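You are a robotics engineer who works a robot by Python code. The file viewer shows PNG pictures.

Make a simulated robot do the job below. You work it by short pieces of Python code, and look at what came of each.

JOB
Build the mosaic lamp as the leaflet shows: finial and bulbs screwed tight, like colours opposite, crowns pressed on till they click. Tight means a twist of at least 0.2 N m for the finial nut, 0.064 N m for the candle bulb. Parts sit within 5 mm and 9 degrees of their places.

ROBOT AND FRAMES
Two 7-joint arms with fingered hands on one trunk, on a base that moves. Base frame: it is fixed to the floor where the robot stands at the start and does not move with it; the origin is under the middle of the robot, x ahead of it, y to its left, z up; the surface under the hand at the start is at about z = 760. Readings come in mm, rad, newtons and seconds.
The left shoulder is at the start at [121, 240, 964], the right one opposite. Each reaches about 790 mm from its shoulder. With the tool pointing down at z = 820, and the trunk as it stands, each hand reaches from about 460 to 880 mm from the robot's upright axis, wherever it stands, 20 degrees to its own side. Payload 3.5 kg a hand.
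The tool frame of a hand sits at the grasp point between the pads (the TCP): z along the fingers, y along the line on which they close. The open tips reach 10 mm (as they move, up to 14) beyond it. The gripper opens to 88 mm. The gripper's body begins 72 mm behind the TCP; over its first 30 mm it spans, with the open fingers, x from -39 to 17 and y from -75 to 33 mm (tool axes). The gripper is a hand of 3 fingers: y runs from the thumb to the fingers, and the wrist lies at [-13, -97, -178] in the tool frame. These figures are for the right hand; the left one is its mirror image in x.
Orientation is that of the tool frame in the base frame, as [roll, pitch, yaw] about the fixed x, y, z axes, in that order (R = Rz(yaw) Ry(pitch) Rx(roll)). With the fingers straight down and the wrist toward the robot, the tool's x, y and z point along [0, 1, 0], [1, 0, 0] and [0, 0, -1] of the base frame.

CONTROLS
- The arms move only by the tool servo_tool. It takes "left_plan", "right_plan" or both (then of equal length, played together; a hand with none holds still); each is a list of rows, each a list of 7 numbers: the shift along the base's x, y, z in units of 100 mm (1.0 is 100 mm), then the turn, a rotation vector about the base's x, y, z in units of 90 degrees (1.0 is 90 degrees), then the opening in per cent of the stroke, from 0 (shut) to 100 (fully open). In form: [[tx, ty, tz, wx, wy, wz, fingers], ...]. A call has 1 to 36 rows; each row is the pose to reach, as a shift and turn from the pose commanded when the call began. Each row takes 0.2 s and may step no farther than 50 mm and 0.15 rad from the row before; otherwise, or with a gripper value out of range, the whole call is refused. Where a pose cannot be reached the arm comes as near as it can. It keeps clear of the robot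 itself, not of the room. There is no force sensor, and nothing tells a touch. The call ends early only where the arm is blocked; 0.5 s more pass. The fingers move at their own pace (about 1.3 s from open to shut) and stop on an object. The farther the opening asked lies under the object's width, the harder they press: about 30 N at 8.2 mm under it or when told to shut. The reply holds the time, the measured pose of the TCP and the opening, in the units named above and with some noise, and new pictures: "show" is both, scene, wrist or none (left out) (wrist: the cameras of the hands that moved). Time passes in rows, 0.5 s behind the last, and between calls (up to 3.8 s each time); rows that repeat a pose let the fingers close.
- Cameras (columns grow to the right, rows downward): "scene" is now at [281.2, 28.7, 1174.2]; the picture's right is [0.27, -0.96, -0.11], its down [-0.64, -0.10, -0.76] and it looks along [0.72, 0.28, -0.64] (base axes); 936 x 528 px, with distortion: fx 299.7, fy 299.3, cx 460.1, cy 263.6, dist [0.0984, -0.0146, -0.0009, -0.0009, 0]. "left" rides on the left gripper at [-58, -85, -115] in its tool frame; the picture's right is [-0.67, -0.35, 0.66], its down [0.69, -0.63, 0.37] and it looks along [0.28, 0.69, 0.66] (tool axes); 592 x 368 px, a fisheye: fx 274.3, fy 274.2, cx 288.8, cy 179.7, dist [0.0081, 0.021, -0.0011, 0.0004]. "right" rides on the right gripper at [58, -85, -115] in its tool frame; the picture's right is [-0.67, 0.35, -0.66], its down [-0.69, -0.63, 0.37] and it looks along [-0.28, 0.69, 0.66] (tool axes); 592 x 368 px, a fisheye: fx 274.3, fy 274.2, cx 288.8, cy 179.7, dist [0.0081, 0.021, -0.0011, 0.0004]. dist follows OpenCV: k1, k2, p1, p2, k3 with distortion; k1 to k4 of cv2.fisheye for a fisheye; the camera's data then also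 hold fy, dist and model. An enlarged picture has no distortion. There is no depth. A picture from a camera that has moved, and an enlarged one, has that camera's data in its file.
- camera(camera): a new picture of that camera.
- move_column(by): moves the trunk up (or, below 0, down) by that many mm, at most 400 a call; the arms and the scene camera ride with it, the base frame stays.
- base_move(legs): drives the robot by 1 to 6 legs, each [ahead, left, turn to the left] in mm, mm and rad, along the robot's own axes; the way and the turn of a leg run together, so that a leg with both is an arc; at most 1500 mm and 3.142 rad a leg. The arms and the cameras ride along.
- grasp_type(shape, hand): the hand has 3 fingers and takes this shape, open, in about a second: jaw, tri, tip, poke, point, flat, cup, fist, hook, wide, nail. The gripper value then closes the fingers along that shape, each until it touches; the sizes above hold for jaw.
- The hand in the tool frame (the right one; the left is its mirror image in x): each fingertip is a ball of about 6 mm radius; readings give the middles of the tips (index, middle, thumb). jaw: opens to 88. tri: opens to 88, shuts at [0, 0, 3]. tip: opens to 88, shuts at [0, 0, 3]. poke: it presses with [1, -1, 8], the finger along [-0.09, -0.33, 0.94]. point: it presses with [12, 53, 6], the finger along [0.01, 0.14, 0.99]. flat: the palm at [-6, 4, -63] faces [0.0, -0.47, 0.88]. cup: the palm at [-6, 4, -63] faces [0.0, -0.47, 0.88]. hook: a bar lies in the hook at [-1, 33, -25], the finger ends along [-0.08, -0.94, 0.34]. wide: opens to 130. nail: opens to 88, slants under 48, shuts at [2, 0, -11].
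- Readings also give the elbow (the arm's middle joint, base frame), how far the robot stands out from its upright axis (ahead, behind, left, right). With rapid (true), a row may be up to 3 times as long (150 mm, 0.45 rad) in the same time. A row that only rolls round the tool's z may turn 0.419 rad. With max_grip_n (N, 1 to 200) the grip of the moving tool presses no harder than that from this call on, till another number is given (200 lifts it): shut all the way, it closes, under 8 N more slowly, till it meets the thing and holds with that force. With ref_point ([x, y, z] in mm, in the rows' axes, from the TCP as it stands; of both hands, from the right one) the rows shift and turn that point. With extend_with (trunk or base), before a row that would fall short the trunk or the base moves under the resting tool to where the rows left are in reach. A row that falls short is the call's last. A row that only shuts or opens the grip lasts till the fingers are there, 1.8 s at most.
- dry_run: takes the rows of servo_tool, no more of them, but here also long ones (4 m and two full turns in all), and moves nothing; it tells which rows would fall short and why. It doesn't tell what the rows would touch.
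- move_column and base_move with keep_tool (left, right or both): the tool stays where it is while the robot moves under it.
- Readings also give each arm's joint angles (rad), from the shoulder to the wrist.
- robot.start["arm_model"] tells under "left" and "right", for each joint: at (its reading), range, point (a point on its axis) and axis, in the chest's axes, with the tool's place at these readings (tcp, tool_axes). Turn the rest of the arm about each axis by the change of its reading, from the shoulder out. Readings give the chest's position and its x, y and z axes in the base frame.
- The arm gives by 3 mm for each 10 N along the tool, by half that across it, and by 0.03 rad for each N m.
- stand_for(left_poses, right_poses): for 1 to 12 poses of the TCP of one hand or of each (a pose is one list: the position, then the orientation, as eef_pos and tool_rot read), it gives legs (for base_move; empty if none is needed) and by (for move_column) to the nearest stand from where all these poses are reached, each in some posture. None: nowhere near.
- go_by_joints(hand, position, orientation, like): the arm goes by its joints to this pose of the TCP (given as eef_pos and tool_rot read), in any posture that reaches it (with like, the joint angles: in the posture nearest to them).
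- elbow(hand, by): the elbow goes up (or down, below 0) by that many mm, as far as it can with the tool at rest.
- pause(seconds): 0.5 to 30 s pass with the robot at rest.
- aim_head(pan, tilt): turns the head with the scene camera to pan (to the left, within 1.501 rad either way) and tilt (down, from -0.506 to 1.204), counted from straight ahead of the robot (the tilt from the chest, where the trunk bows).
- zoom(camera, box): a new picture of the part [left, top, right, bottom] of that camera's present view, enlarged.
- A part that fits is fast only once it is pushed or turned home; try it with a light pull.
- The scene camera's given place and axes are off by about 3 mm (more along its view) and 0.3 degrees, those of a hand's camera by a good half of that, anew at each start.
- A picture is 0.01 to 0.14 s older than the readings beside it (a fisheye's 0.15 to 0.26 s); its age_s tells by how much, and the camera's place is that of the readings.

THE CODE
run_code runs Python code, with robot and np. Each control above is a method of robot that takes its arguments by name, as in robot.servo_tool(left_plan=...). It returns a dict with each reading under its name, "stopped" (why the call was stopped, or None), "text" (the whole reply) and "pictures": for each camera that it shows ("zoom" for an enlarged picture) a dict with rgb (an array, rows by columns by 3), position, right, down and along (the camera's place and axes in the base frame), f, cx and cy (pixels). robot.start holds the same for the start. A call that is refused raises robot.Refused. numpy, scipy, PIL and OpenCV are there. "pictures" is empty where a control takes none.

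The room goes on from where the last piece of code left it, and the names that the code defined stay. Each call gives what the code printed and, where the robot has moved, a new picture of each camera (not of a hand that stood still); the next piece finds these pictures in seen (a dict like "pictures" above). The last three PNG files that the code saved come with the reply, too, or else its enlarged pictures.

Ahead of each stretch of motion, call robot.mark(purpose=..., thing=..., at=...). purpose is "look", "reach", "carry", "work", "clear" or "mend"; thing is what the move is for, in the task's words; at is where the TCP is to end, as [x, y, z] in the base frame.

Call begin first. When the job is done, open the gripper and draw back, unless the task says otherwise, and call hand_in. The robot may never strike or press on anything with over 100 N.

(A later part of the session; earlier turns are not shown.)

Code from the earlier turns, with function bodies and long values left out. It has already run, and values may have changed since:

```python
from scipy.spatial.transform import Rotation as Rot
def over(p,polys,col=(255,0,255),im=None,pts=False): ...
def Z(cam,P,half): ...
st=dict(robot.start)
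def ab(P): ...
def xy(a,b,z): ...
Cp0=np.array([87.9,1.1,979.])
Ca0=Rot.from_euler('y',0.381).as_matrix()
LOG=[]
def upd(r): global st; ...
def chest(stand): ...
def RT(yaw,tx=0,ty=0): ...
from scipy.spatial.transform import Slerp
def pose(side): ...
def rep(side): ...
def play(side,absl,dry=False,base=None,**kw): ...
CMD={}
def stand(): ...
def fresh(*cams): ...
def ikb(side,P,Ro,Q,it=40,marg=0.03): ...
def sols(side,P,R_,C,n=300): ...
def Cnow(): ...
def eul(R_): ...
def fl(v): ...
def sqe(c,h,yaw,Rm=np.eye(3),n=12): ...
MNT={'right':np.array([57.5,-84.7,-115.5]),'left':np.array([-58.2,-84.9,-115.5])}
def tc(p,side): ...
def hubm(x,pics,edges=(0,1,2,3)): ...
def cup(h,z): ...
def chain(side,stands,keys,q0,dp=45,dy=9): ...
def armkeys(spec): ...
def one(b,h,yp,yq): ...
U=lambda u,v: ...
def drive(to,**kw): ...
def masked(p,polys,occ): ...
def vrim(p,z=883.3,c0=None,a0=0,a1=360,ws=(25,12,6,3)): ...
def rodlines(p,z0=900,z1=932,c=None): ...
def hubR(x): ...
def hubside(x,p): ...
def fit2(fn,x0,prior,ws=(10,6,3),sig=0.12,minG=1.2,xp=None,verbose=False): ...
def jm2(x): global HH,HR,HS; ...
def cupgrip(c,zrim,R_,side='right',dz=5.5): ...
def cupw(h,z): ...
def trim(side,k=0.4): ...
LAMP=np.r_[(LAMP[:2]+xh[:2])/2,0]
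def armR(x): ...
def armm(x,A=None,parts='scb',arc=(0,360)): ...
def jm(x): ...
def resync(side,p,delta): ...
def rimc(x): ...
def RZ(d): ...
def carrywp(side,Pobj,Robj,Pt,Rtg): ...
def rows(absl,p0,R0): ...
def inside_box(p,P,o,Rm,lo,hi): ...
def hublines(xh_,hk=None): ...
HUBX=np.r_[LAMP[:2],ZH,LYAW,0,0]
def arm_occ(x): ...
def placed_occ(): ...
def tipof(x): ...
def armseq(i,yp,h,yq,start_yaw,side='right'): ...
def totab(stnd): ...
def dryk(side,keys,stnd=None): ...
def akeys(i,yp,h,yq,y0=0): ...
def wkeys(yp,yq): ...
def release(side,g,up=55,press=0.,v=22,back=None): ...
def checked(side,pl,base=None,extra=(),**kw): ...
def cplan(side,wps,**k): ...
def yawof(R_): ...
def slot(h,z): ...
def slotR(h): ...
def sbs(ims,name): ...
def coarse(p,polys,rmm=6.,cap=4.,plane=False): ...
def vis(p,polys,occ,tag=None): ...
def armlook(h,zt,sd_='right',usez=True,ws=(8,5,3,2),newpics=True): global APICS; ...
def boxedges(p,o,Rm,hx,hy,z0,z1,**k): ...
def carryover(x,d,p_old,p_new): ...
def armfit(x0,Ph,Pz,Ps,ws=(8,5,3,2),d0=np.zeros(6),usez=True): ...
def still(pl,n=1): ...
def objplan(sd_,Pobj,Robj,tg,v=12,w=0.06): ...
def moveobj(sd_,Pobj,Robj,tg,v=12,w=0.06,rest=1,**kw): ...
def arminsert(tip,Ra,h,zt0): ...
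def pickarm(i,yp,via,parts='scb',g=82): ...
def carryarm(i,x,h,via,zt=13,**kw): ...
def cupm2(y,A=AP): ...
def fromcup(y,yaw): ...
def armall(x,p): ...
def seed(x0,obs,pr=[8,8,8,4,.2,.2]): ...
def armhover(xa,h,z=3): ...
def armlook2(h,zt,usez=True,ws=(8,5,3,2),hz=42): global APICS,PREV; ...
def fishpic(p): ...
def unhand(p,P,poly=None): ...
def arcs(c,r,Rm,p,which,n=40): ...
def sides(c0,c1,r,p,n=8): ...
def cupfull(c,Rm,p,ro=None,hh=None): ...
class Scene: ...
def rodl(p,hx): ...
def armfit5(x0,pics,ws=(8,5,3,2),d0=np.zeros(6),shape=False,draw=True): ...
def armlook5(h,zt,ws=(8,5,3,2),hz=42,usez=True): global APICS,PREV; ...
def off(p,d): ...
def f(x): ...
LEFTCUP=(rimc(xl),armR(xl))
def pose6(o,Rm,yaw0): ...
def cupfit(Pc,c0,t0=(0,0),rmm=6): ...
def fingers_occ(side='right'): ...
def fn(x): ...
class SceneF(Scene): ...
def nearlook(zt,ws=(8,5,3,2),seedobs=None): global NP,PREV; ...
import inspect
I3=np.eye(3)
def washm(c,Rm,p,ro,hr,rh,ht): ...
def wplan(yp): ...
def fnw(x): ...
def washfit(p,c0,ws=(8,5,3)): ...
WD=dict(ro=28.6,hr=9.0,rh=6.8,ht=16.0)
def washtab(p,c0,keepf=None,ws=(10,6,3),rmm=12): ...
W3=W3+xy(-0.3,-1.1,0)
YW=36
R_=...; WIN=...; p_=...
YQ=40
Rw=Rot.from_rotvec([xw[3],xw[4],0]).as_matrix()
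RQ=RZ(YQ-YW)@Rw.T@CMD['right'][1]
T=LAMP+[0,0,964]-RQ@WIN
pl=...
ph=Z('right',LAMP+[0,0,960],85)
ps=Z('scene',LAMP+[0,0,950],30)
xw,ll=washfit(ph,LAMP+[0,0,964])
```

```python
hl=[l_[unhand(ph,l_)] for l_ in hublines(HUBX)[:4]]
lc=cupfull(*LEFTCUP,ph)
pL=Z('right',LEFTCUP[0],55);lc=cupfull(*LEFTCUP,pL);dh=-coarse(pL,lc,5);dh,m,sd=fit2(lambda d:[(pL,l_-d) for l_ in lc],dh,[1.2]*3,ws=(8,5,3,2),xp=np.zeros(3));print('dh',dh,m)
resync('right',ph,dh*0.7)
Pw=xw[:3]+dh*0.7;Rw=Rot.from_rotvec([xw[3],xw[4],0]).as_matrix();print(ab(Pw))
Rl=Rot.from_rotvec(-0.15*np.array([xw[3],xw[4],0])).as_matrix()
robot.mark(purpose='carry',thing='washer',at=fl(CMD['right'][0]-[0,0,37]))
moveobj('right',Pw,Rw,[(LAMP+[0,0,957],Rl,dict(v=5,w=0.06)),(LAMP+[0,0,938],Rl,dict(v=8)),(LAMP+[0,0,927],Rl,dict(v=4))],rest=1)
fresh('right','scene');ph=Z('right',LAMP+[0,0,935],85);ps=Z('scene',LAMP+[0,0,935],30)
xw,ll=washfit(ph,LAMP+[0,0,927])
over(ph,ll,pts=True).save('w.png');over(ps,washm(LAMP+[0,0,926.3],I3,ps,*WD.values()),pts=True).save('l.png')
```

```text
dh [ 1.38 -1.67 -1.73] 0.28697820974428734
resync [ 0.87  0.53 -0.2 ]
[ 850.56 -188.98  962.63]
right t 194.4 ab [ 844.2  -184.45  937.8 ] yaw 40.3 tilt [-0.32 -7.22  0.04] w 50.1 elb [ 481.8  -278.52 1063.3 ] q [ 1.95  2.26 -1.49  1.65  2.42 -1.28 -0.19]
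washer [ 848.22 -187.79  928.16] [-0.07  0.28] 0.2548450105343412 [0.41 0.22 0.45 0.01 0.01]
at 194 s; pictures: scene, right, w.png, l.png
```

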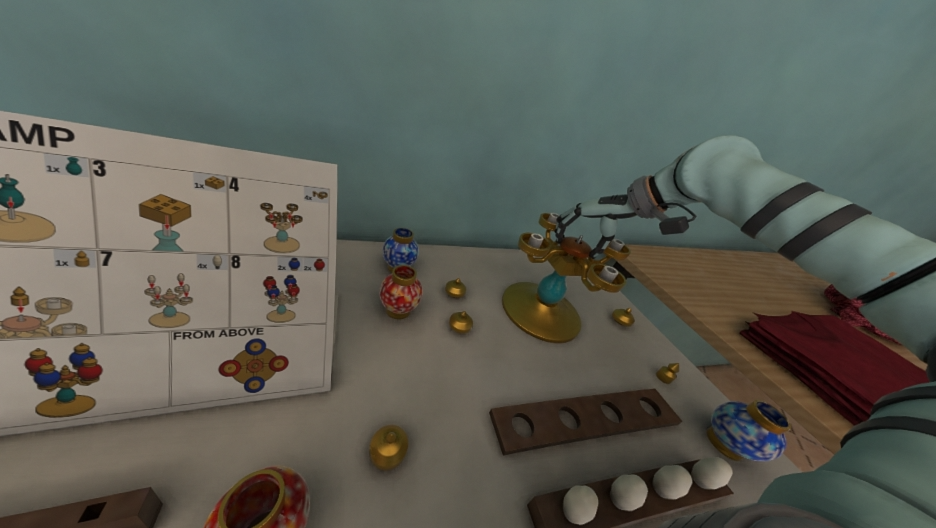

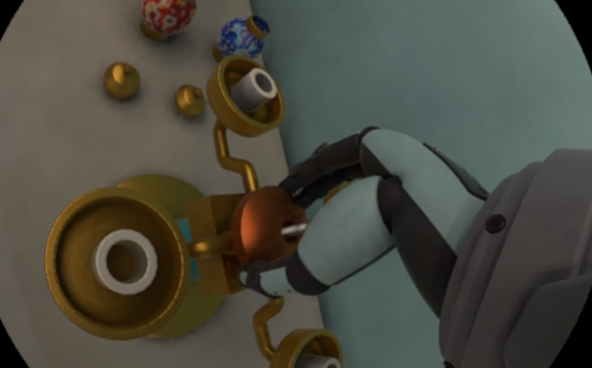

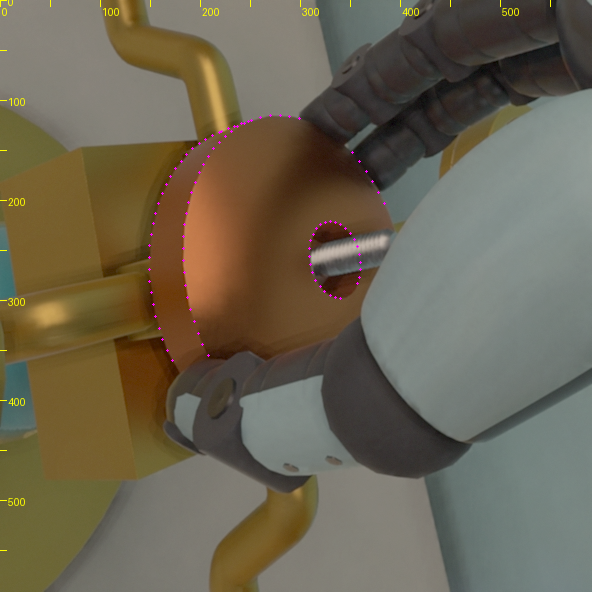

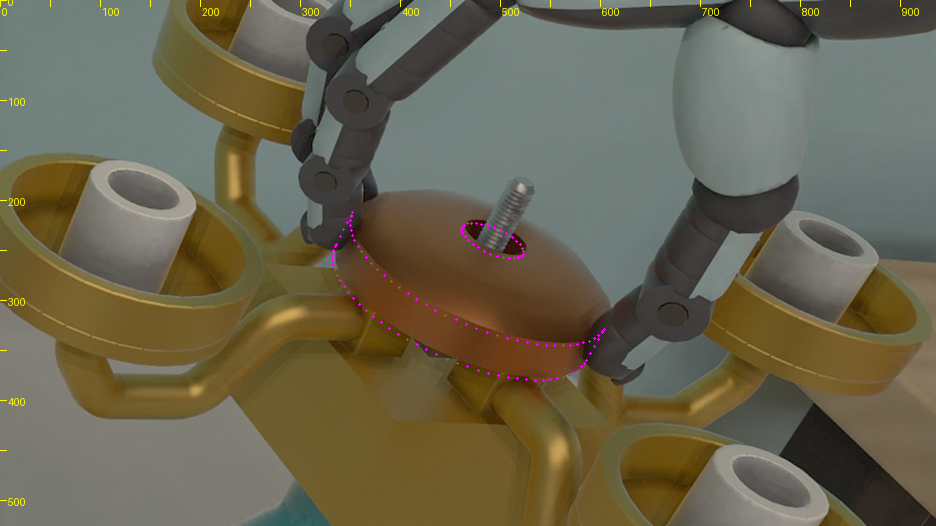

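```python
import itertools
def yawlim(side,stands,P,q0,y0=0,step=6,dz=0):
    Cs=[chest(s) for s in stands];Cp=np.array([c[0] for c in Cs])+[0,0,dz];Ca=np.array([c[1] for c in Cs]);N=len(stands)
    Pl=np.einsum('nji,nj->ni',Ca,P-Cp);Ro=lambda y:Ca.transpose(0,2,1)@RT(y)
    Q0,ok0,pts=ikb(side,Pl,Ro(y0),np.tile(q0,(N,1)),it=40,marg=0.05);lim=np.zeros((N,2))
    for s_i,sg in enumerate((-1,1)):
        Qc=Q0.copy();alive=ok0.copy()
        for k in range(1,30):
            Qn,ok,pts=ikb(side,Pl,Ro(y0+sg*k*step),Qc,it=8,marg=0.05)
            alive&=ok&(np.abs(Qn-Qc).max(1)<0.45);lim[alive,s_i]=sg*k*step;Qc=Qn
            if not alive.any():break
    lim+=y0;lim[~ok0]=np.nan;return lim
stands=[(a,b,h) for a in (100,130,160,190) for b in (-80,-40,0,40,80) for h in (0,10,20,30)]
q0=np.array(st['right_joint angles'])
LOC=dict(fin=xy(661,-349,775),cen=xy(849.6,-188.5,958),far=xy(939,-188.5,990),left=xy(850,-98,990),right=xy(850,-278,990),near=xy(760,-188,990),b1=xy(522,-39,820),b2=xy(522,-119,820),b3=xy(522,-199,820),b4=xy(522,-279,820))
RES={k:yawlim('right',stands,P,q0) for k,P in LOC.items()}
for i,s in enumerate(stands): print(s,' '.join('%s %s'%(k,'-' if np.isnan(RES[k][i,0]) else '%d/%d'%tuple(RES[k][i])) for k in LOC))
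```

```text
-78/84 far - left -54/72 right -90/72 near -78/102 b1 - b2 - b3 - b4 -
(100, -80, 20) fin - cen -90/102 far -48/42 left -78/96 right -96/90 near -78/96 b1 - b2 - b3 - b4 -
(100, -80, 30) fin - cen -84/102 far -66/54 left -78/108 right -90/84 near -36/78 b1 - b2 - b3 - b4 -
(100, -40, 0) fin -60/120 cen -60/60 far - left -36/48 right -66/48 near -84/108 b1 - b2 - b3 - b4 -
(100, -40, 10) fin -60/114 cen -84/84 far -18/12 left -66/78 right -90/66 near -84/96 b1 - b2 - b3 - b4 -
(100, -40, 20) fin -66/174 cen -96/102 far -54/42 left -84/96 right -102/84 near -78/90 b1 - b2 - b3 - b4 -
(100, -40, 30) fin - cen -90/96 far -72/54 left -84/102 right -96/84 near -42/78 b1 - b2 - b3 - b4 -
(100, 0, 0) fin -66/114 cen -66/60 far - left -42/54 right -72/48 near -90/102 b1 - b2 - b3 - b4 -
(100, 0, 10) fin -72/66 cen -90/78 far -24/12 left -72/78 right -90/60 near -90/90 b1 - b2 - b3 - b4 -
(100, 0, 20) fin -78/6 cen -96/96 far -54/36 left -84/96 right -108/72 near -78/84 b1 - b2 - b3 - b4 -
(100, 0, 30) fin - cen -66/90 far -72/48 left -84/96 right -78/78 near -48/78 b1 - b2 - b3 - b4 -
(100, 40, 0) fin -78/108 cen -72/60 far - left -54/54 right -72/36 near -90/96 b1 - b2 - b3 - b4 -
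(100, 40, 10) fin -78/66 cen -96/78 far -24/6 left -78/78 right -90/54 near -96/90 b1 - b2 - b3 - b4 -
(100, 40, 20) fin -90/0 cen -102/90 far -60/30 left -90/96 right -108/66 near -78/72 b1 - b2 - b3 - b4 -
(100, 40, 30) fin - cen -72/66 far -72/42 left -90/90 right -90/66 near -60/72 b1 - b2 - b3 - b4 -
(100, 80, 0) fin -84/102 cen -72/54 far - left -60/54 right -72/30 near -96/90 b1 - b2 - b3 - b4 -
(100, 80, 10) fin -90/60 cen -96/72 far - left -84/78 right -90/48 near -96/84 b1 - b2 - b3 - b4 -
(100, 80, 20) fin 0/84 cen -108/84 far -54/24 left -96/90 right -108/54 near -60/66 b1 - b2 - b3 - b4 -
(100, 80, 30) fin - cen -78/60 far -72/30 left -90/90 right -120/54 near -102/72 b1 - b2 - b3 - b4 -
(130, -80, 0) fin -54/24 cen -72/78 far - left -42/66 right -78/72 near -78/108 b1 - b2 - b3 - b4 -
(130, -80, 10) fin -66/84 cen -84/102 far -36/42 left -66/90 right -96/90 near -78/102 b1 - b2 - b3 - b4 -
(130, -80, 20) fin - cen -90/102 far -66/60 left -78/114 right -96/90 near -66/96 b1 - b2 - b3 - b4 -
(130, -80, 30) fin - cen -78/96 far -84/72 left -78/102 right -60/66 near -36/84 b1 - b2 - b3 - b4 -
(130, -40, 0) fin -66/18 cen -78/78 far - left -54/72 right -84/66 near -84/102 b1 - b2 - b3 - b4 -
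(130, -40, 10) fin -54/174 cen -90/102 far -48/42 left -78/96 right -96/84 near -84/96 b1 - b2 - b3 - b4 -
(130, -40, 20) fin - cen -90/102 far -72/60 left -78/108 right -96/84 near -66/90 b1 - b2 - b3 - b4 -
(130, -40, 30) fin - cen -54/78 far -90/72 left -78/102 right -66/66 near -36/84 b1 - b2 - b3 - b4 -
(130, 0, 0) fin -66/114 cen -84/78 far - left -60/72 right -90/60 near -84/96 b1 - b2 - b3 - b4 -
(130, 0, 10) fin -66/78 cen -96/96 far -48/36 left -84/96 right -102/78 near -84/90 b1 - b2 - b3 - b4 -
(130, 0, 20) fin -78/174 cen -96/96 far -72/54 left -84/102 right -102/84 near -66/78 b1 - b2 - b3 - b4 -
(130, 0, 30) fin - cen -60/72 far -90/66 left -78/96 right -72/60 near -84/78 b1 - b2 - b3 - b4 -
(130, 40, 0) fin -72/108 cen -90/72 far - left -72/72 right -90/54 near -90/90 b1 - b2 - b3 - b4 -
(130, 40, 10) fin -78/78 cen -96/96 far -54/36 left -90/96 right -108/72 near -90/84 b1 - b2 - b3 - b4 -
(130, 40, 20) fin -84/0 cen -96/90 far -78/48 left -90/96 right -108/78 near -48/72 b1 - b2 - b3 - b4 -
(130, 40, 30) fin - cen -66/66 far -90/60 left -78/90 right -78/54 near -90/72 b1 - b2 - b3 - b4 -
(130, 80, 0) fin -84/102 cen -90/72 far - left -78/72 right -90/48 near -96/90 b1 - b2 - b3 - b4 -
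(130, 80, 10) fin -84/72 cen -102/90 far -54/30 left -90/96 right -108/60 near -90/78 b1 - b2 - b3 - b4 -
(130, 80, 20) fin -96/102 cen -102/90 far -78/42 left -90/90 right -114/66 near -54/66 b1 - b2 - b3 - b4 -
(130, 80, 30) fin - cen -72/60 far -90/48 left -60/72 right -84/54 near -96/72 b1 - b2 - b3 - b4 -
(160, -80, 0) fin -54/90 cen -84/96 far -24/30 left -54/84 right -90/90 near - b1 - b2 - b3 - b4 -
(160, -80, 10) fin - cen -84/108 far -60/60 left -72/108 right -90/96 near -78/102 b1 - b2 - b3 - b4 -
(160, -80, 20) fin - cen -84/102 far -84/78 left -72/108 right -84/84 near -54/96 b1 - b2 - b3 - b4 -
(160, -80, 30) fin - cen -48/84 far -90/90 left -72/102 right -54/72 near -66/84 b1 - b2 - b3 - b4 -
(160, -40, 0) fin -66/78 cen -90/96 far -36/36 left -66/90 right -96/84 near -78/102 b1 - b2 - b3 - b4 -
(160, -40, 10) fin - cen -90/102 far -66/60 left -78/114 right -96/90 near -78/96 b1 - b2 - b3 - b4 -
(160, -40, 20) fin - cen -84/96 far -90/78 left -78/102 right -90/84 near -54/90 b1 - b2 - b3 - b4 -
(160, -40, 30) fin - cen -48/78 far -96/90 left -72/96 right -60/72 near -36/84 b1 - b2 - b3 - b4 -
(160, 0, 0) fin -78/18 cen -90/96 far -42/36 left -78/90 right -102/78 near -84/96 b1 - b2 - b3 - b4 -
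(160, 0, 10) fin - cen -90/102 far -72/60 left -78/108 right -102/84 near -78/90 b1 - b2 - b3 - b4 -
(160, 0, 20) fin - cen -84/90 far -90/72 left -84/102 right -90/78 near -42/78 b1 - b2 - b3 - b4 -
(160, 0, 30) fin - cen -54/72 far -102/84 left -72/90 right -66/66 near -48/78 b1 - b2 - b3 - b4 -
(160, 40, 0) fin -66/108 cen -96/90 far -48/30 left -84/90 right -108/72 near -90/90 b1 - b2 - b3 - b4 -
(160, 40, 10) fin -72/6 cen -96/96 far -72/54 left -84/102 right -102/84 near -78/84 b1 - b2 - b3 - b4 -
(160, 40, 20) fin - cen -90/90 far -96/66 left -84/96 right -72/72 near -42/72 b1 - b2 - b3 - b4 -
(160, 40, 30) fin - cen -66/72 far -108/72 left -48/78 right -78/66 near -84/72 b1 - b2 - b3 - b4 -
(160, 80, 0) fin -78/60 cen -102/90 far -48/24 left -90/90 right -108/66 near -96/84 b1 - b2 - b3 - b4 -
(160, 80, 10) fin -84/84 cen -102/90 far -78/48 left -90/96 right -108/78 near -78/78 b1 - b2 - b3 - b4 -
(160, 80, 20) fin - cen -66/84 far -96/60 left -84/90 right -102/54 near -54/72 b1 - b2 - b3 - b4 -
(160, 80, 30) fin - cen -72/72 far -108/66 left -54/72 right -114/60 near -90/66 b1 - b2 - b3 - b4 -
(190, -80, 0) fin - cen -84/114 far -48/54 left - right -90/102 near - b1 - b2 - b3 - b4 -
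(190, -80, 10) fin - cen -84/108 far -72/78 left -72/114 right -90/90 near -24/90 b1 - b2 - b3 - b4 -
(190, -80, 20) fin - cen -78/102 far -90/96 left -72/108 right -78/78 near -54/78 b1 - b2 - b3 - b4 -
(190, -80, 30) fin - cen -42/84 far -84/96 left -66/102 right -48/78 near -60/84 b1 - b2 - b3 - b4 -
(190, -40, 0) fin - cen -84/108 far -54/54 left -78/108 right -90/96 near - b1 - b2 - b3 - b4 -
(190, -40, 10) fin - cen -90/102 far -84/78 left -72/108 right -96/84 near -66/96 b1 - b2 - b3 - b4 -
(190, -40, 20) fin - cen -78/96 far -90/96 left -78/102 right -54/66 near -48/84 b1 - b2 - b3 - b4 -
(190, -40, 30) fin - cen -48/78 far -90/90 left -60/96 right -96/72 near -66/84 b1 - b2 - b3 - b4 -
(190, 0, 0) fin -72/72 cen -90/102 far -60/54 left -78/108 right -96/90 near -84/96 b1 - b2 - b3 - b4 -
(190, 0, 10) fin - cen -90/96 far -90/78 left -78/102 right -96/84 near -66/90 b1 - b2 - b3 - b4 -
(190, 0, 20) fin - cen -78/90 far -96/90 left -78/96 right -60/66 near -72/72 b1 - b2 - b3 - b4 -
(190, 0, 30) fin - cen -54/78 far -90/90 left -36/84 right -102/72 near -72/72 b1 - b2 - b3 - b4 -
(190, 40, 0) fin -66/174 cen -96/102 far -66/54 left -84/108 right -102/90 near -90/90 b1 - b2 - b3 - b4 -
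(190, 40, 10) fin -18/6 cen -96/90 far -90/72 left -84/96 right -102/78 near -66/84 b1 - b2 - b3 - b4 -
(190, 40, 20) fin - cen -60/72 far -102/84 left -78/90 right -66/60 near -42/72 b1 - b2 - b3 - b4 -
(190, 40, 30) fin - cen -60/78 far -96/84 left -42/78 right -108/66 near -78/72 b1 - b2 - b3 - b4 -
(190, 80, 0) fin -78/66 cen -96/96 far -72/48 left -84/102 right -108/84 near -90/84 b1 - b2 - b3 - b4 -
(190, 80, 10) fin -84/96 cen -96/90 far -96/66 left -90/96 right -108/72 near -66/66 b1 - b2 - b3 - b4 -
(190, 80, 20) fin - cen -60/66 far -108/78 left -78/84 right -78/54 near -84/72 b1 - b2 - b3 - b4 -
(190, 80, 30) fin - cen -102/78 far -78/84 left -48/72 right -114/66 near -84/66 b1 - b2 - b3 - b4 -
at 194 s; pictures: none, as the robot has not moved
```

```python
print(set((round(s['chest position'][2],-1),round(s['chest axes'][0][2],2),tuple(np.round(s['trunk travel left (down, up)'],-1))) for s in LOG if 'chest position' in s))
def PO(P,y,tx=0,ty=0): return fl(P)+fl(eul(RT(y,tx,ty)))
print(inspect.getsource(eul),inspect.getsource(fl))
def sf(ps):
    r=robot.stand_for(right_poses=ps);print(r['text'][:400]);return r
r=sf([PO(LOC[k],0) for k in('b1','b2','b3','b4','fin','far','near')])
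r=sf([PO(LOC[k],0) for k in('b1','b2','b3','b4','fin','near')]+[PO(LOC['far'],y) for y in(-50,50)])
r=sf([PO(LOC[k],0) for k in('b1','b2','b3','b4')])
print(Cp0,Ca0)
```

```text
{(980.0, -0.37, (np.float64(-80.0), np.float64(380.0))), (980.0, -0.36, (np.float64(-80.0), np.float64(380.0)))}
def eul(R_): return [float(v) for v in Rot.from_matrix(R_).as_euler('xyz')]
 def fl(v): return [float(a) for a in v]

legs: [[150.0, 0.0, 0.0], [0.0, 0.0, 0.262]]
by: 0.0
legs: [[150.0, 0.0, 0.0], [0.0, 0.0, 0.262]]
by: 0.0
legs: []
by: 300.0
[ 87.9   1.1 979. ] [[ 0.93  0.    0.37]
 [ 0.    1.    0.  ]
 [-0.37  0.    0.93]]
at 194 s; pictures: scene
```

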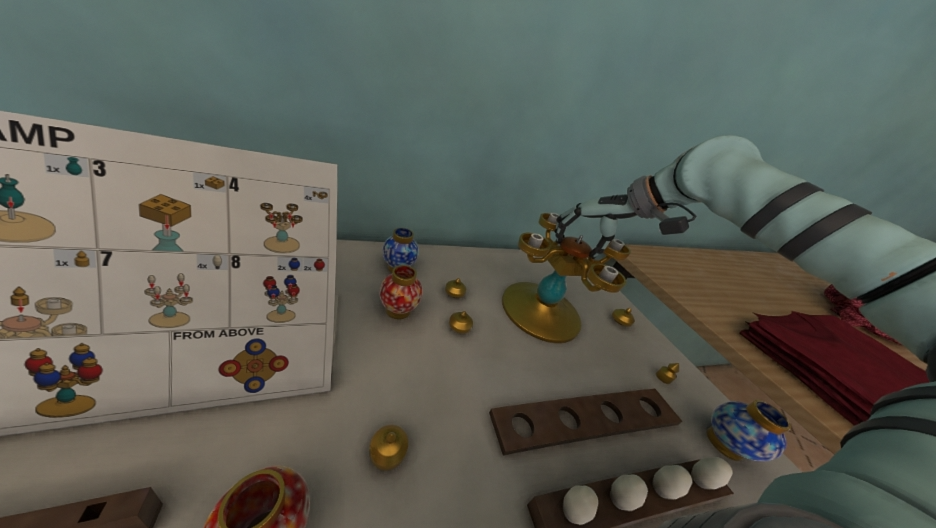

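```python
stands=[(a,b,h) for a in (100,130,160,190) for b in (-40,0,40,80,120) for h in (0,10,20)]
def reach(stands,P,yaw,ty=0,tx=0):
    keys=[(849.6,-188.5,1000,0,0,'c'),(*ab(P)[:2],1000,yaw,ty,'up'),(*ab(P),yaw,ty,'dn')]
    f,log=chain('right',stands,keys,q0);return [len(x)==0 for x in f]
yaws=(-100,-80,-60,-40,-20,0,20,40,60,80,100)
RE={k:np.array([reach(stands,LOC[k],y) for y in yaws]) for k in('fin','b1','b2','b3','b4')}
FAR=yawlim('right',stands,LOC['far'],q0)
for i,s in enumerate(stands): print('%-16s'%str(s),' '.join(k+' '+''.join('#' if v else '.' for v in RE[k][:,i]) for k in RE),FAR[i])
```

```text
(100, -40, 0)    fin .########.. b1 ....####### b2 ....#...### b3 ........##. b4 ........#.. [nan nan]
(100, -40, 10)   fin ..#######.. b1 .........## b2 ..........# b3 ........... b4 ........... [-18.  12.]
(100, -40, 20)   fin ..#######.. b1 ..........# b2 ........... b3 ........... b4 ........... [-54.  42.]
(100, 0, 0)      fin .########.. b1 ....##.#### b2 ........### b3 ........##. b4 .......##.. [nan nan]
(100, 0, 10)     fin ..#######.. b1 .........## b2 ........... b3 ........... b4 ........... [-24.  12.]
(100, 0, 20)     fin ..#######.. b1 ..........# b2 ........... b3 ........... b4 ........... [-54.  36.]
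(100, 40, 0)     fin .########.. b1 ....#...### b2 ........##. b3 ........#.. b4 .......#... [nan nan]
(100, 40, 10)    fin ..######... b1 ..........# b2 ........... b3 ........... b4 ........... [-24.   6.]
(100, 40, 20)    fin .########.. b1 ........... b2 ........... b3 ........... b4 ........... [-60.  30.]
(100, 80, 0)     fin #########.. b1 ........### b2 ........##. b3 .......##.. b4 ......##... [nan nan]
(100, 80, 10)    fin .#######... b1 ........... b2 ........... b3 ........... b4 ........... [nan nan]
(100, 80, 20)    fin #####.##... b1 ........... b2 ........... b3 ........... b4 ........... [-54.  24.]
(100, 120, 0)    fin #########.. b1 ........##. b2 ........#.. b3 .......##.. b4 .....###... [nan nan]
(100, 120, 10)   fin .#######... b1 ........... b2 ........... b3 ........... b4 ........... [nan nan]
(100, 120, 20)   fin ####..##... b1 ........... b2 ........... b3 ........... b4 ........... [-54.  12.]
(130, -40, 0)    fin ..#######.. b1 ....##..### b2 .........## b3 .........#. b4 ........... [nan nan]
(130, -40, 10)   fin ..#######.. b1 ..........# b2 ..........# b3 ........... b4 ........... [-48.  42.]
(130, -40, 20)   fin ..###..##.. b1 ........... b2 ........... b3 ........... b4 ........... [-72.  60.]
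(130, 0, 0)      fin ..#######.. b1 .........## b2 .........## b3 ........... b4 ........... [nan nan]
(130, 0, 10)     fin ..######... b1 ..........# b2 ........... b3 ........... b4 ........... [-48.  36.]
(130, 0, 20)     fin .###....... b1 ........... b2 ........... b3 ........... b4 ........... [-72.  54.]
(130, 40, 0)     fin .########.. b1 .........## b2 .........#. b3 ........... b4 ........... [nan nan]
(130, 40, 10)    fin ..######... b1 ..........# b2 ........... b3 ........... b4 ........... [-54.  36.]
(130, 40, 20)    fin .###....... b1 ........... b2 ........... b3 ........... b4 ........... [-78.  48.]
(130, 80, 0)     fin .########.. b1 .........## b2 ........... b3 ........#.. b4 .......#... [nan nan]
(130, 80, 10)    fin ..######... b1 ........... b2 ........... b3 ........... b4 ........... [-54.  30.]
(130, 80, 20)    fin ###........ b1 ........... b2 ........... b3 ........... b4 ........... [-78.  42.]
(130, 120, 0)    fin .#######... b1 .........#. b2 ........... b3 ........... b4 ......##... [nan nan]
(130, 120, 10)   fin .#######... b1 ........... b2 ........... b3 ........... b4 ........... [-54.  18.]
(130, 120, 20)   fin ###....#... b1 ........... b2 ........... b3 ........... b4 ........... [-78.  36.]
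(160, -40, 0)    fin ..#######.. b1 .....#...## b2 ..........# b3 ........... b4 ........... [-36.  36.]
(160, -40, 10)   fin ...######.. b1 ........... b2 ........... b3 ........... b4 ........... [-66.  60.]
(160, -40, 20)   fin ........... b1 ........... b2 ........... b3 ........... b4 ........... [-90.  78.]
(160, 0, 0)      fin ..#######.. b1 ..........# b2 ........... b3 ........... b4 ........... [-42.  36.]
(160, 0, 10)     fin ...#####... b1 ........... b2 ........... b3 ........... b4 ........... [-72.  60.]
(160, 0, 20)     fin .#......... b1 ........... b2 ........... b3 ........... b4 ........... [-90.  72.]
(160, 40, 0)     fin ..#######.. b1 ..........# b2 ........... b3 ........... b4 ........... [-48.  30.]
(160, 40, 10)    fin ..#######.. b1 ........... b2 ........... b3 ........... b4 ........... [-72.  54.]
(160, 40, 20)    fin ###........ b1 ........... b2 ........... b3 ........... b4 ........... [-96.  66.]
(160, 80, 0)     fin .#######... b1 ........... b2 ........... b3 ........... b4 .......#... [-48.  24.]
(160, 80, 10)    fin ..######... b1 ........... b2 ........... b3 ........... b4 ........... [-78.  48.]
(160, 80, 20)    fin ##......... b1 ........... b2 ........... b3 ........... b4 ........... [-96.  60.]
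(160, 120, 0)    fin .#######... b1 ........... b2 ........... b3 ........... b4 ........... [-48.  18.]
(160, 120, 10)   fin .#######... b1 ........... b2 ........... b3 ........... b4 ........... [-78.  42.]
(160, 120, 20)   fin ##......... b1 ........... b2 ........... b3 ........... b4 ........... [-96.  48.]
(190, -40, 0)    fin ...######.. b1 ..........# b2 ........... b3 ........... b4 ........... [-54.  54.]
(190, -40, 10)   fin ......###.. b1 ........... b2 ........... b3 ........... b4 ........... [-84.  78.]
(190, -40, 20)   fin ........... b1 ........... b2 ........... b3 ........... b4 ........... [-90.  96.]
(190, 0, 0)      fin ..#######.. b1 ........... b2 ........... b3 ........... b4 ........... [-60.  54.]
(190, 0, 10)     fin .....###... b1 ........... b2 ........... b3 ........... b4 ........... [-90.  78.]
(190, 0, 20)     fin ........... b1 ........... b2 ........... b3 ........... b4 ........... [-96.  90.]
(190, 40, 0)     fin ..######... b1 ........... b2 ........... b3 ........... b4 ........... [-66.  54.]
(190, 40, 10)    fin ..#.#.##... b1 ........... b2 ........... b3 ........... b4 ........... [-90.  72.]
(190, 40, 20)    fin .#......... b1 ........... b2 ........... b3 ........... b4 ........... [-102.   84.]
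(190, 80, 0)     fin ..######... b1 ........... b2 ........... b3 ........... b4 ........... [-72.  48.]
(190, 80, 10)    fin .###...#... b1 ........... b2 ........... b3 ........... b4 ........... [-96.  66.]
(190, 80, 20)    fin ........... b1 ........... b2 ........... b3 ........... b4 ........... [-108.   78.]
(190, 120, 0)    fin .#######... b1 ........... b2 ........... b3 ........... b4 ........... [-72.  42.]
(190, 120, 10)   fin .###...#... b1 ........... b2 ........... b3 ........... b4 ........... [-96.  60.]
(190, 120, 20)   fin #.......... b1 ........... b2 ........... b3 ........... b4 ........... [-114.   66.]
at 194 s; pictures: none, as the robot has not moved
```

```python
def oracle(P,R_,stnd):
    p,Rr=totab(stnd)(P,R_);t=robot.dry_run(right_plan=rows([(p,Rr,100)],*pose('right')))['text']
    return t.split('\ntime')[0]
for s in [(160,0,10),(130,-20,10)]:
    for k in('b1','b2','b3','b4'):
        print(s,k,oracle(LOC[k],RT(0),s)[:420])
```

```text
(160, 0, 10) b1 right hand would fall short: row 1 (row 1: joint 4 at its end (1 is at the shoulder); short by 282.0 mm and 0.279 rad; the last pose is in reach with the trunk moved by 100.0 mm; with extend_with the robot looks for a place from which the rows are in reach)
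right fingertips at the last pose, as now bent (base frame): [[518.0, 348.0, 816.0], [526.0, 336.0, 816.0], [464.0, 316.0, 817.0]]
(160, 0, 10) b2 right hand would fall short: row 1 (row 1: joint 4 at its end (1 is at the shoulder); short by 224.0 mm and 0.244 rad; the last pose is in reach with the trunk moved by 150.0 mm; with extend_with the robot looks for a place from which the rows are in reach)
right fingertips at the last pose, as now bent (base frame): [[553.0, 276.0, 816.0], [561.0, 264.0, 816.0], [500.0, 244.0, 817.0]]
(160, 0, 10) b3 right hand would fall short: row 1 (row 1: joint 2, 4 at its end (1 is at the shoulder); short by 168.0 mm and 0.227 rad; the last pose is in reach with the trunk moved by 200.0 mm; with extend_with the robot looks for a place from which the rows are in reach)
right fingertips at the last pose, as now bent (base frame): [[589.0, 205.0, 816.0], [597.0, 193.0, 816.0], [536.0, 173.0, 817.0]]
(160, 0, 10) b4 right hand would fall short: row 1 (row 1: joint 2 at its end (1 is at the shoulder); short by 164.0 mm and 0.262 rad; the last pose is in reach with the trunk moved by 150.0 mm; with extend_with the robot looks for a place from which the rows are in reach)
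right fingertips at the last pose, as now bent (base frame): [[625.0, 133.0, 816.0], [633.0, 121.0, 816.0], [572.0, 101.0, 817.0]]
(130, -20, 10) b1 right hand would fall short: row 1 (row 1: joint 4 at its end (1 is at the shoulder); short by 275.0 mm and 0.262 rad; the last pose is in reach with the trunk moved by 100.0 mm; with extend_with the robot looks for a place from which the rows are in reach)
right fingertips at the last pose, as now bent (base frame): [[536.0, 379.0, 816.0], [544.0, 367.0, 816.0], [482.0, 347.0, 817.0]]
(130, -20, 10) b2 right hand would fall short: row 1 (row 1: joint 4 at its end (1 is at the shoulder); short by 215.0 mm and 0.227 rad; the last pose is in reach with the trunk moved by 150.0 mm; with extend_with the robot looks for a place from which the rows are in reach)
right fingertips at the last pose, as now bent (base frame): [[571.0, 307.0, 816.0], [579.0, 296.0, 816.0], [518.0, 275.0, 817.0]]
(130, -20, 10) b3 right hand would fall short: row 1 (row 1: joint 2, 4 at its end (1 is at the shoulder); short by 160.0 mm and 0.227 rad; the last pose is in reach with the trunk moved by 150.0 mm; with extend_with the robot looks for a place from which the rows are in reach)
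right fingertips at the last pose, as now bent (base frame): [[607.0, 236.0, 816.0], [615.0, 224.0, 816.0], [554.0, 204.0, 817.0]]
(130, -20, 10) b4 right hand would fall short: row 1 (row 1: joint 2, 4 at its end (1 is at the shoulder); short by 108.0 mm and 0.175 rad; the last pose is in reach with the trunk moved by 150.0 mm; with extend_with the robot looks for a place from which the rows are in reach)
right fingertips at the last pose, as now bent (base frame): [[643.0, 164.0, 816.0], [651.0, 153.0, 816.0], [589.0, 132.0, 817.0]]
at 194 s; pictures: scene
```

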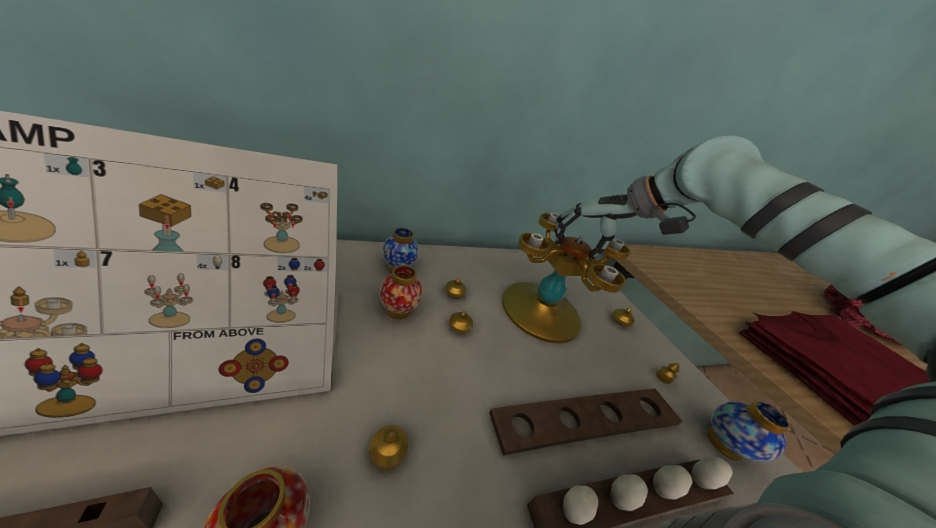

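```python
robot.mark(purpose='clear',thing='washer',at=fl(CMD['right'][0]+[0,0,240]))
release('right',76,up=40,press=0.8)
upd(robot.move_column(by=200))
for sd_ in('left','right'): CMD[sd_]=pose(sd_);rep(sd_)
x_,y_,h_=st['robot x, y, heading'];Rz_=Rot.from_euler('z',h_).as_matrix();Cn=Cnow()
print(Rz_.T@(Cn[0]-[x_,y_,0]),Rz_.T@Cn[1],st['trunk travel left (down, up)'],st['stands out'],stand())
```

```text
right t 196.8 ab [ 843.94 -184.7   976.4 ] yaw 40.3 tilt [-0.38 -7.05  0.05] w 66.8 elb [ 487.   -277.39 1068.4 ] q [ 1.94  2.23 -1.37  1.58  2.47 -1.44 -0.11]
left t 199.8 ab [ 429.17  671.68 1286.2 ] yaw 23.2 tilt [ 0.38 -0.06 -0.  ] w 87.6 elb [  64.94  637.33 1368.5 ] q [ 0.16  2.13  0.41  1.78  2.41 -1.51  0.9 ]
right t 199.8 ab [ 845.74 -185.33 1175.6 ] yaw 40.6 tilt [-0.61 -7.45  0.08] w 66.9 elb [ 480.35 -280.75 1300.7 ] q [ 1.14  1.88 -0.94  1.36  2.4  -1.29 -0.17]
[  -2.25   -2.19 1199.6 ] [[ 1.    0.    0.09]
 [-0.    1.   -0.  ]
 [-0.09  0.    1.  ]] [-276.0, 179.0] [524.0, 261.0, 564.0, 644.0] [194.   163.3   23.22]
at 200 s; pictures: scene, right, left
```

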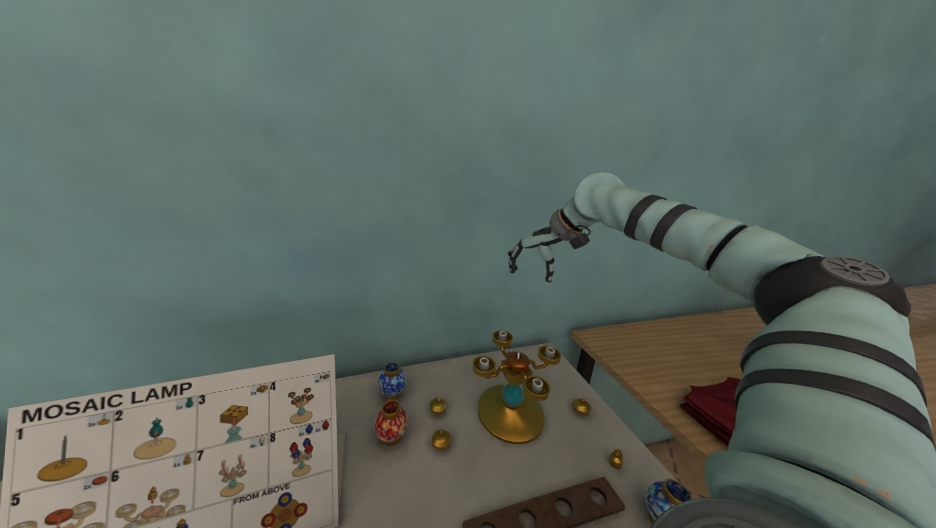

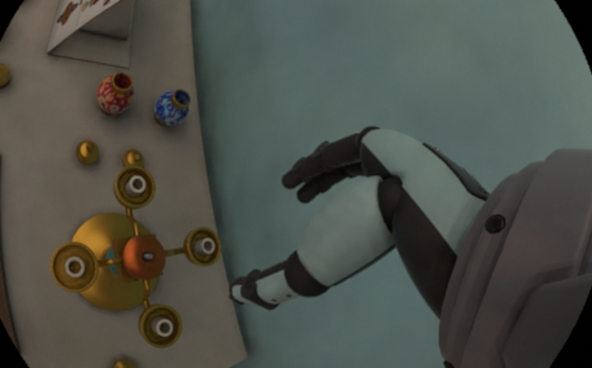

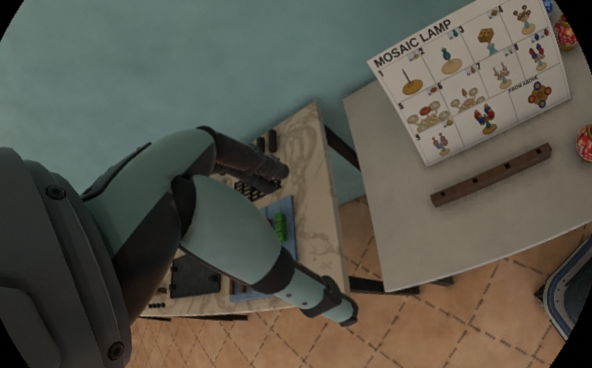

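```python
CH={0:(Cp0.copy(),Ca0.copy()),200:(Rz_.T@(Cn[0]-[x_,y_,0]),Rz_.T@Cn[1])}
def setH(h):
    global Cp0,Ca0
    k=h/200;Cp0=CH[0][0]*(1-k)+CH[200][0]*k;Ca0=Slerp([0,1],Rot.from_matrix([CH[0][1],CH[200][1]]))([min(k,1)])[0].as_matrix()
q0=np.array(st['right_joint angles'])
stands=[(a,b,h) for a in (160,192) for b in (-80,-40,0,40,80) for h in (10,20,30,40)]
for H in (200,):
    setH(H);print('H',H)
    RE={k:np.array([reach(stands,LOC[k],y) for y in yaws]) for k in('fin','b1','b2','b3','b4')}
    L={k:yawlim('right',stands,LOC[k],q0) for k in('cen','far','left','right','near')}
    for i,s in enumerate(stands): print('%-14s'%str(s),' '.join(''.join('#' if v else '.' for v in RE[k][:,i]) for k in RE),' '.join('%s %s'%(k[0],'-' if np.isnan(L[k][i,0]) else '%d/%d'%tuple(L[k][i])) for k in L))
```

```text
H 200
(160, -80, 10) ...######## .....###### ........### .........## ........### c -66/72 f - l -48/72 r -84/72 n -54/138
(160, -80, 20) ...######## ......##### .........## ..........# .........## c -90/96 f -42/42 l -72/96 r -108/96 n -42/144
(160, -80, 30) ...#####... ..........# ........... ........... ..........# c -66/120 f -66/66 l -90/114 r -72/114 n -42/144
(160, -80, 40) ........... ........... ........... ........... ........... c -60/150 f -90/78 l -54/144 r -72/54 n -60/138
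(160, -40, 10) ..######### .....###### .........## .........## ........### c -72/72 f - l -60/72 r -90/72 n -54/138
(160, -40, 20) ..#######.# .........## ..........# ..........# .........## c -102/96 f -48/42 l -84/96 r -114/90 n -48/144
(160, -40, 30) ...####.... ..........# ........... ........... ........... c -72/120 f -72/66 l -90/120 r -78/108 n -42/138
(160, -40, 40) ........... ........... ........... ........... ........... c -66/150 f -90/78 l -54/150 r -78/48 n -72/132
(160, 0, 10)   ..######### ........### .........## ........### ........### c -78/72 f -12/0 l -66/78 r -90/66 n -60/138
(160, 0, 20)   ..######..# .........## ..........# .........## ..........# c -102/96 f -54/42 l -90/96 r -114/84 n -54/138
(160, 0, 30)   ..####..... ........... ........... ..........# ........... c -72/114 f -78/60 l -96/120 r -84/102 n -54/132
(160, 0, 40)   ........... ........... ........... ........... ........... c -72/138 f -96/72 l -60/144 r -6/48 n -54/132
(160, 40, 10)  .########## .........## .........## ........### .......#### c -84/72 f -18/0 l -72/78 r -90/60 n -66/138
(160, 40, 20)  ..####....# ..........# ..........# .........## .......#... c -108/90 f -54/36 l -102/96 r -114/78 n -60/132
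(160, 40, 30)  ..####..... ........... ........... ........... ........... c -78/108 f -78/54 l -66/120 r -90/90 n -84/108
(160, 40, 40)  ......#.... ........... ........... ........... ........... c -78/42 f -96/66 l -66/138 r -18/42 n -96/126
(160, 80, 10)  .########## .........## ........### ........### ......#..## c -90/66 f - l -78/72 r -90/48 n -72/132
(160, 80, 20)  .#####...## ..........# .........## ..........# ........... c -114/84 f -60/30 l -108/96 r -114/66 n -66/126
(160, 80, 30)  .####...... ........... ..........# ........... ........... c -84/102 f -78/48 l -72/120 r -126/78 n -66/60
(160, 80, 40)  .....#..... ........... ........... ........... ........... c -78/54 f -96/60 l -66/132 r - n -72/120
(192, -80, 10) ...######## ......##### .........## ..........# .........## c -84/90 f -30/36 l -66/90 r -102/90 n -42/150
(192, -80, 20) ...######## .........## ..........# ........... ..........# c -96/120 f -60/66 l -90/114 r -102/120 n -36/144
(192, -80, 30) ......##... ........... ........... ........... ........... c -54/150 f -84/84 l -48/144 r -66/132 n -42/78
(192, -80, 40) ........... ........... ........... ........... ........... c -54/150 f -102/102 l -42/150 r -60/126 n -54/144
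(192, -40, 10) ..######### ........### .........## .........## .........## c -90/90 f -42/42 l -72/90 r -108/90 n -48/144
(192, -40, 20) ...####.#.# ..........# ........... ........... ..........# c -66/120 f -66/66 l -60/120 r -108/114 n -12/60
(192, -40, 30) .....##.... ........... ........... ........... ........... c -60/156 f -90/84 l -48/150 r -72/132 n -60/78
(192, -40, 40) ........#.. ........... ........... ........... ........... c -54/144 f -108/96 l -48/144 r -108/90 n -42/138
(192, 0, 10)   ..######### .........## ..........# .........## ........### c -84/90 f -48/36 l -84/96 r -108/84 n -48/138
(192, 0, 20)   ..#####.... ..........# ........... ..........# ..........# c -72/114 f -72/60 l -60/120 r -114/102 n -48/138
(192, 0, 30)   ...###..... ........... ........... ........... ........... c -66/150 f -96/78 l -54/150 r -78/132 n -66/132
(192, 0, 40)   ........##. ........... ........... ........... ........... c -84/84 f -114/90 l -48/138 r -78/120 n -48/132
(192, 40, 10)  ..######### .........## .........## .........## ........### c -102/90 f -54/36 l -90/96 r -108/78 n -54/132
(192, 40, 20)  ..#####.... ........... ........... ..........# ........... c -108/114 f -78/60 l -96/120 r -120/96 n -54/24
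(192, 40, 30)  ..###.#.... ........... ........... ........... ........... c -72/144 f -96/72 l -60/144 r -84/114 n -54/132
(192, 40, 40)  ..######### ........... ........... ..........# ........### c -66/78 f -114/84 l -60/132 r - n -60/126
(192, 80, 10)  .########## ..........# .........## ........### .......#..# c -108/84 f -54/30 l -102/96 r -108/66 n -60/132
(192, 80, 20)  .#####..... ........... ..........# ..........# ........... c -114/102 f -78/54 l -66/120 r -120/84 n -60/126
(192, 80, 30)  ..###...... ........... ........... ........... ........... c -78/132 f -102/66 l -66/138 r -90/36 n -84/120
(192, 80, 40)  .#########. ........... ........... .........## .......#### c -78/78 f -114/78 l -60/66 r - n -66/120
at 200 s; pictures: none, as the robot has not moved
```

```python
setH(200)
for s in [(180,0,15)]:
  for k in('b1','b3','b4'):
    for y in(0,45,90):
        Q,J,mg=sols('right',LOC[k],RT(y),chest(s),n=400);keep=[]
        for i in np.argsort(-mg):
            if not any(np.abs(Q[i]-Q[j]).max()<0.9 for j in keep): keep.append(i)
        print(s,k,y,len(Q))
        for i in keep[:5]: print('    ',np.round(Q[i],2),'mg %.2f'%mg[i],'elb',np.round(ab(J[i][3])),'sh',np.round(ab(J[i][1])))
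```

```text
(180, 0, 15) b1 0 61
     [-0.22 -0.09 -0.51  2.24 -0.03 -1.74  1.05] mg 0.27 elb [ 201. -204.  904.] sh [ 271. -228. 1197.]
     [ 0.17  0.45 -0.85  2.26  2.13  2.16 -2.73] mg 0.25 elb [ 352. -318.  917.] sh [ 278. -226. 1196.]
     [ 0.3   0.55 -0.96  2.27  0.63 -2.22  2.12] mg 0.24 elb [ 393. -330.  936.] sh [ 281. -225. 1197.]
     [ 0.99  0.75 -1.63  2.28  2.65  2.16 -1.8 ] mg 0.22 elb [ 546. -304. 1064.] sh [ 291. -220. 1203.]
     [ 1.89  0.21 -2.48  2.25  1.03 -1.45 -2.75] mg 0.09 elb [ 560.  -76. 1250.] sh [ 293. -214. 1219.]
(180, 0, 15) b1 45 43
     [-0.2  -0.03 -0.26  2.28  0.65 -1.7   0.17] mg 0.23 elb [ 216. -226.  900.] sh [ 271. -228. 1197.]
     [ 0.26  0.8  -0.85  2.31  0.66 -1.42  1.08] mg 0.21 elb [ 400. -396.  978.] sh [ 280. -225. 1196.]
     [ 1.47  0.87 -2.19  2.31  0.34 -1.2   2.28] mg 0.20 elb [ 586. -292. 1189.] sh [ 294. -216. 1212.]
     [-0.25 -0.26 -0.16  2.28  2.68  1.73  2.02] mg 0.15 elb [ 193. -165.  912.] sh [ 270. -228. 1197.]
     [ 1.67  0.7  -2.42  2.3   2.75  1.2  -1.21] mg 0.11 elb [ 596. -230. 1225.] sh [ 294. -215. 1215.]
(180, 0, 15) b1 90 106
     [ 0.04  0.19 -0.18  2.12  1.4  -2.01 -0.21] mg 0.40 elb [ 302. -272.  898.] sh [ 276. -227. 1196.]
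     [ 0.35  0.86 -0.74  2.14 -2.46  1.2   2.44] mg 0.38 elb [ 427. -402.  999.] sh [ 282. -225. 1197.]
     [ 0.52  0.99 -0.96  2.14  1.29 -0.99  0.03] mg 0.37 elb [ 463. -411. 1041.] sh [ 284. -224. 1198.]
     [ 1.48  1.01 -2.14  2.14  0.27 -0.31  1.16] mg 0.37 elb [ 575. -328. 1207.] sh [ 294. -216. 1212.]
     [ 1.27  1.09 -1.88  2.15 -2.59  0.41 -2.74] mg 0.27 elb [ 557. -362. 1173.] sh [ 293. -218. 1208.]
(180, 0, 15) b3 0 17
     [-0.43 -0.13  0.05  2.44  2.62  1.55  2.7 ] mg 0.07 elb [ 149. -217.  921.] sh [ 267. -228. 1199.]
     [-0.42  0.15 -0.07  2.44  0.41 -1.57  0.78] mg 0.07 elb [ 161. -297.  924.] sh [ 267. -228. 1199.]
     [-0.38  0.5  -0.23  2.44  2.63  1.59 -2.92] mg 0.07 elb [ 202. -386.  949.] sh [ 268. -228. 1198.]
     [ 1.47  1.06 -2.51  2.46  2.61  1.65 -1.03] mg 0.05 elb [ 564. -352. 1207.] sh [ 294. -216. 1212.]
     [ 1.3   1.2  -2.29  2.47  0.45 -1.64  2.9 ] mg 0.04 elb [ 537. -396. 1188.] sh [ 293. -218. 1208.]
(180, 0, 15) b3 45 86
     [-0.38  0.72 -0.06  2.34  1.06 -1.23  0.21] mg 0.18 elb [ 228. -441.  987.] sh [ 268. -228. 1198.]
     [-0.23 -0.18  0.43  2.35  1.2  -2.01 -0.25] mg 0.17 elb [ 201. -203.  904.] sh [ 271. -228. 1197.]
     [ 1.24  1.5  -2.22  2.37 -0.2  -0.72  1.98] mg 0.15 elb [ 479. -456. 1221.] sh [ 293. -218. 1207.]
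     [ 1.4   1.44 -2.42  2.36  2.46  0.77 -1.39] mg 0.14 elb [ 499. -438. 1233.] sh [ 294. -217. 1210.]
     [ 0.29  1.54 -1.09  2.37  0.3  -0.66  1.28] mg 0.14 elb [ 400. -501. 1166.] sh [ 280. -225. 1196.]
(180, 0, 15) b3 90 123
     [-0.19  0.73  0.01  2.12  1.76 -1.65 -0.52] mg 0.39 elb [ 283. -432.  974.] sh [ 271. -228. 1197.]
     [-0.19  0.77 -0.02  2.12 -2.33  1.59  1.67] mg 0.39 elb [ 287. -441.  983.] sh [ 271. -228. 1197.]
     [ 0.18  1.45 -0.77  2.15  1.78 -0.67 -0.72] mg 0.37 elb [ 394. -500. 1142.] sh [ 278. -226. 1196.]
     [ 0.18  1.46 -0.78  2.15 -1.7   0.67  2.08] mg 0.37 elb [ 395. -500. 1143.] sh [ 279. -226. 1196.]
     [ 1.34  1.51 -2.2   2.15 -0.68  0.11  1.5 ] mg 0.36 elb [ 485. -450. 1235.] sh [ 294. -217. 1209.]
(180, 0, 15) b4 0 65
     [-0.55  0.68  0.01  2.41  0.58 -1.32  1.04] mg 0.11 elb [ 179. -440. 1001.] sh [ 265. -229. 1200.]
     [ 2.86  2.34  2.48  2.32  0.17 -1.1   1.98] mg 0.09 elb [ 331. -504. 1167.] sh [ 280. -214. 1233.]
     [ 1.33  1.49 -2.48  2.43  2.49  1.32 -1.12] mg 0.09 elb [ 482. -453. 1229.] sh [ 294. -217. 1209.]
     [ 1.32  1.5  -2.46  2.43  0.09 -1.32  2.75] mg 0.08 elb [ 480. -455. 1228.] sh [ 294. -217. 1209.]
     [ 2.92  2.31  2.41  2.32  2.7   1.11 -1.72] mg 0.05 elb [ 340. -504. 1172.] sh [ 279. -214. 1233.]
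(180, 0, 15) b4 45 144
     [-0.57  1.03  0.06  2.23 -2.34  0.85  2.69] mg 0.28 elb [ 227. -501. 1075.] sh [ 265. -229. 1200.]
     [-0.56  0.94  0.1   2.23  1.28 -0.94 -0.05] mg 0.28 elb [ 215. -489. 1055.] sh [ 265. -229. 1200.]
     [-0.36  1.63 -0.48  2.25  0.41 -0.32  0.91] mg 0.27 elb [ 341. -522. 1199.] sh [ 268. -228. 1198.]
     [-0.26  0.04  0.61  2.25  1.47 -2.   -0.26] mg 0.26 elb [ 203. -274.  906.] sh [ 270. -228. 1197.]
     [ 1.24  1.73 -2.31  2.26  2.24  0.43 -1.19] mg 0.25 elb [ 425. -486. 1251.] sh [ 293. -218. 1207.]
(180, 0, 15) b4 90 120
     [-0.34  1.1   0.    2.01  1.98 -1.28 -0.87] mg 0.51 elb [ 286. -501. 1067.] sh [ 269. -228. 1198.]
     [-0.34  1.08  0.02  2.01 -1.9   1.32  1.54] mg 0.50 elb [ 283. -498. 1062.] sh [ 269. -228. 1198.]
     [-0.2   0.44  0.42  2.02  2.01 -2.24 -0.54] mg 0.50 elb [ 255. -376.  934.] sh [ 271. -228. 1197.]
     [ 0.17  1.67 -0.91  2.04  2.37 -0.56 -1.4 ] mg 0.48 elb [ 387. -508. 1205.] sh [ 278. -226. 1196.]
     [ 0.25  1.69 -1.01  2.04 -1.    0.53  1.42] mg 0.47 elb [ 392. -506. 1210.] sh [ 280. -225. 1196.]
at 200 s; pictures: none, as the robot has not moved
```

```python
def K(k,y,dz=0): return (LOC[k]+[0,0,dz],RT(y))
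def seq_fin(yf,y1,y0): return [K('fin',yf,200),K('fin',yf),K('fin',yf,200),K('cen',y1,40),K('cen',y1),K('cen',(y1+y0)/2),K('cen',y0),K('cen',(y1+y0)/2),K('cen',y1)]
def seq_b(b,s,yb,y1,y0): return [K('cen',40,80),K(b,yb,200),K(b,yb),K(b,yb,200),K(s,y1,50),K(s,y1),K(s,(y1+y0)/2),K(s,y0),K(s,(y1+y0)/2),K(s,y1)]
for s in [(192,0,15),(192,0,20),(192,-30,20),(192,30,20),(192,0,25)]:
    print(s)
    print('  fin',dryk('right',seq_fin(20,100,-80),s))
    for b,so,y1,y0 in (('b1','far',55,-60),('b2','left',100,-70),('b3','right',90,-90),('b4','near',110,-50)):
        print('  ',b,so,dryk('right',seq_b(b,so,90,y1,y0),s))
```

```text
(192, 0, 15)
  fin OK
   b1 far OK
   b2 left OK
   b3 right OK
   b4 near OK
(192, 0, 20)
  fin OK
   b1 far 2, 3, 4|joint 4|20.0,0.052
   b2 left 3, 5, 6, 7, 8, 9, 10|joint 1|87.0,0.0
   b3 right OK
   b4 near OK
(192, -30, 20)
  fin OK
   b1 far OK
   b2 left 2, 3, 4|joint 4|31.0,0.087
   b3 right 5, 6, 7, 8, 9, 10|joint 1, 5|148.0,0.017
   b4 near OK
(192, 30, 20)
  fin OK
   b1 far 2, 3, 4|joint 4|30.0,0.07
   b2 left 3, 4, 5, 6, 7, 8, 9, 10|joint 1, 2|38.0,0.0
   b3 right OK
   b4 near OK
(192, 0, 25)
  fin OK
   b1 far 2, 3, 4, 5|joint 4|51.0,0.122
   b2 left 2, 3, 4, 5, 6, 7, 8, 9, 10|joint 1, 4|20.0,0.052
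   b3 right 5|joint 5|131.0,0.0
   b4 near OK
at 200 s; pictures: scene
```

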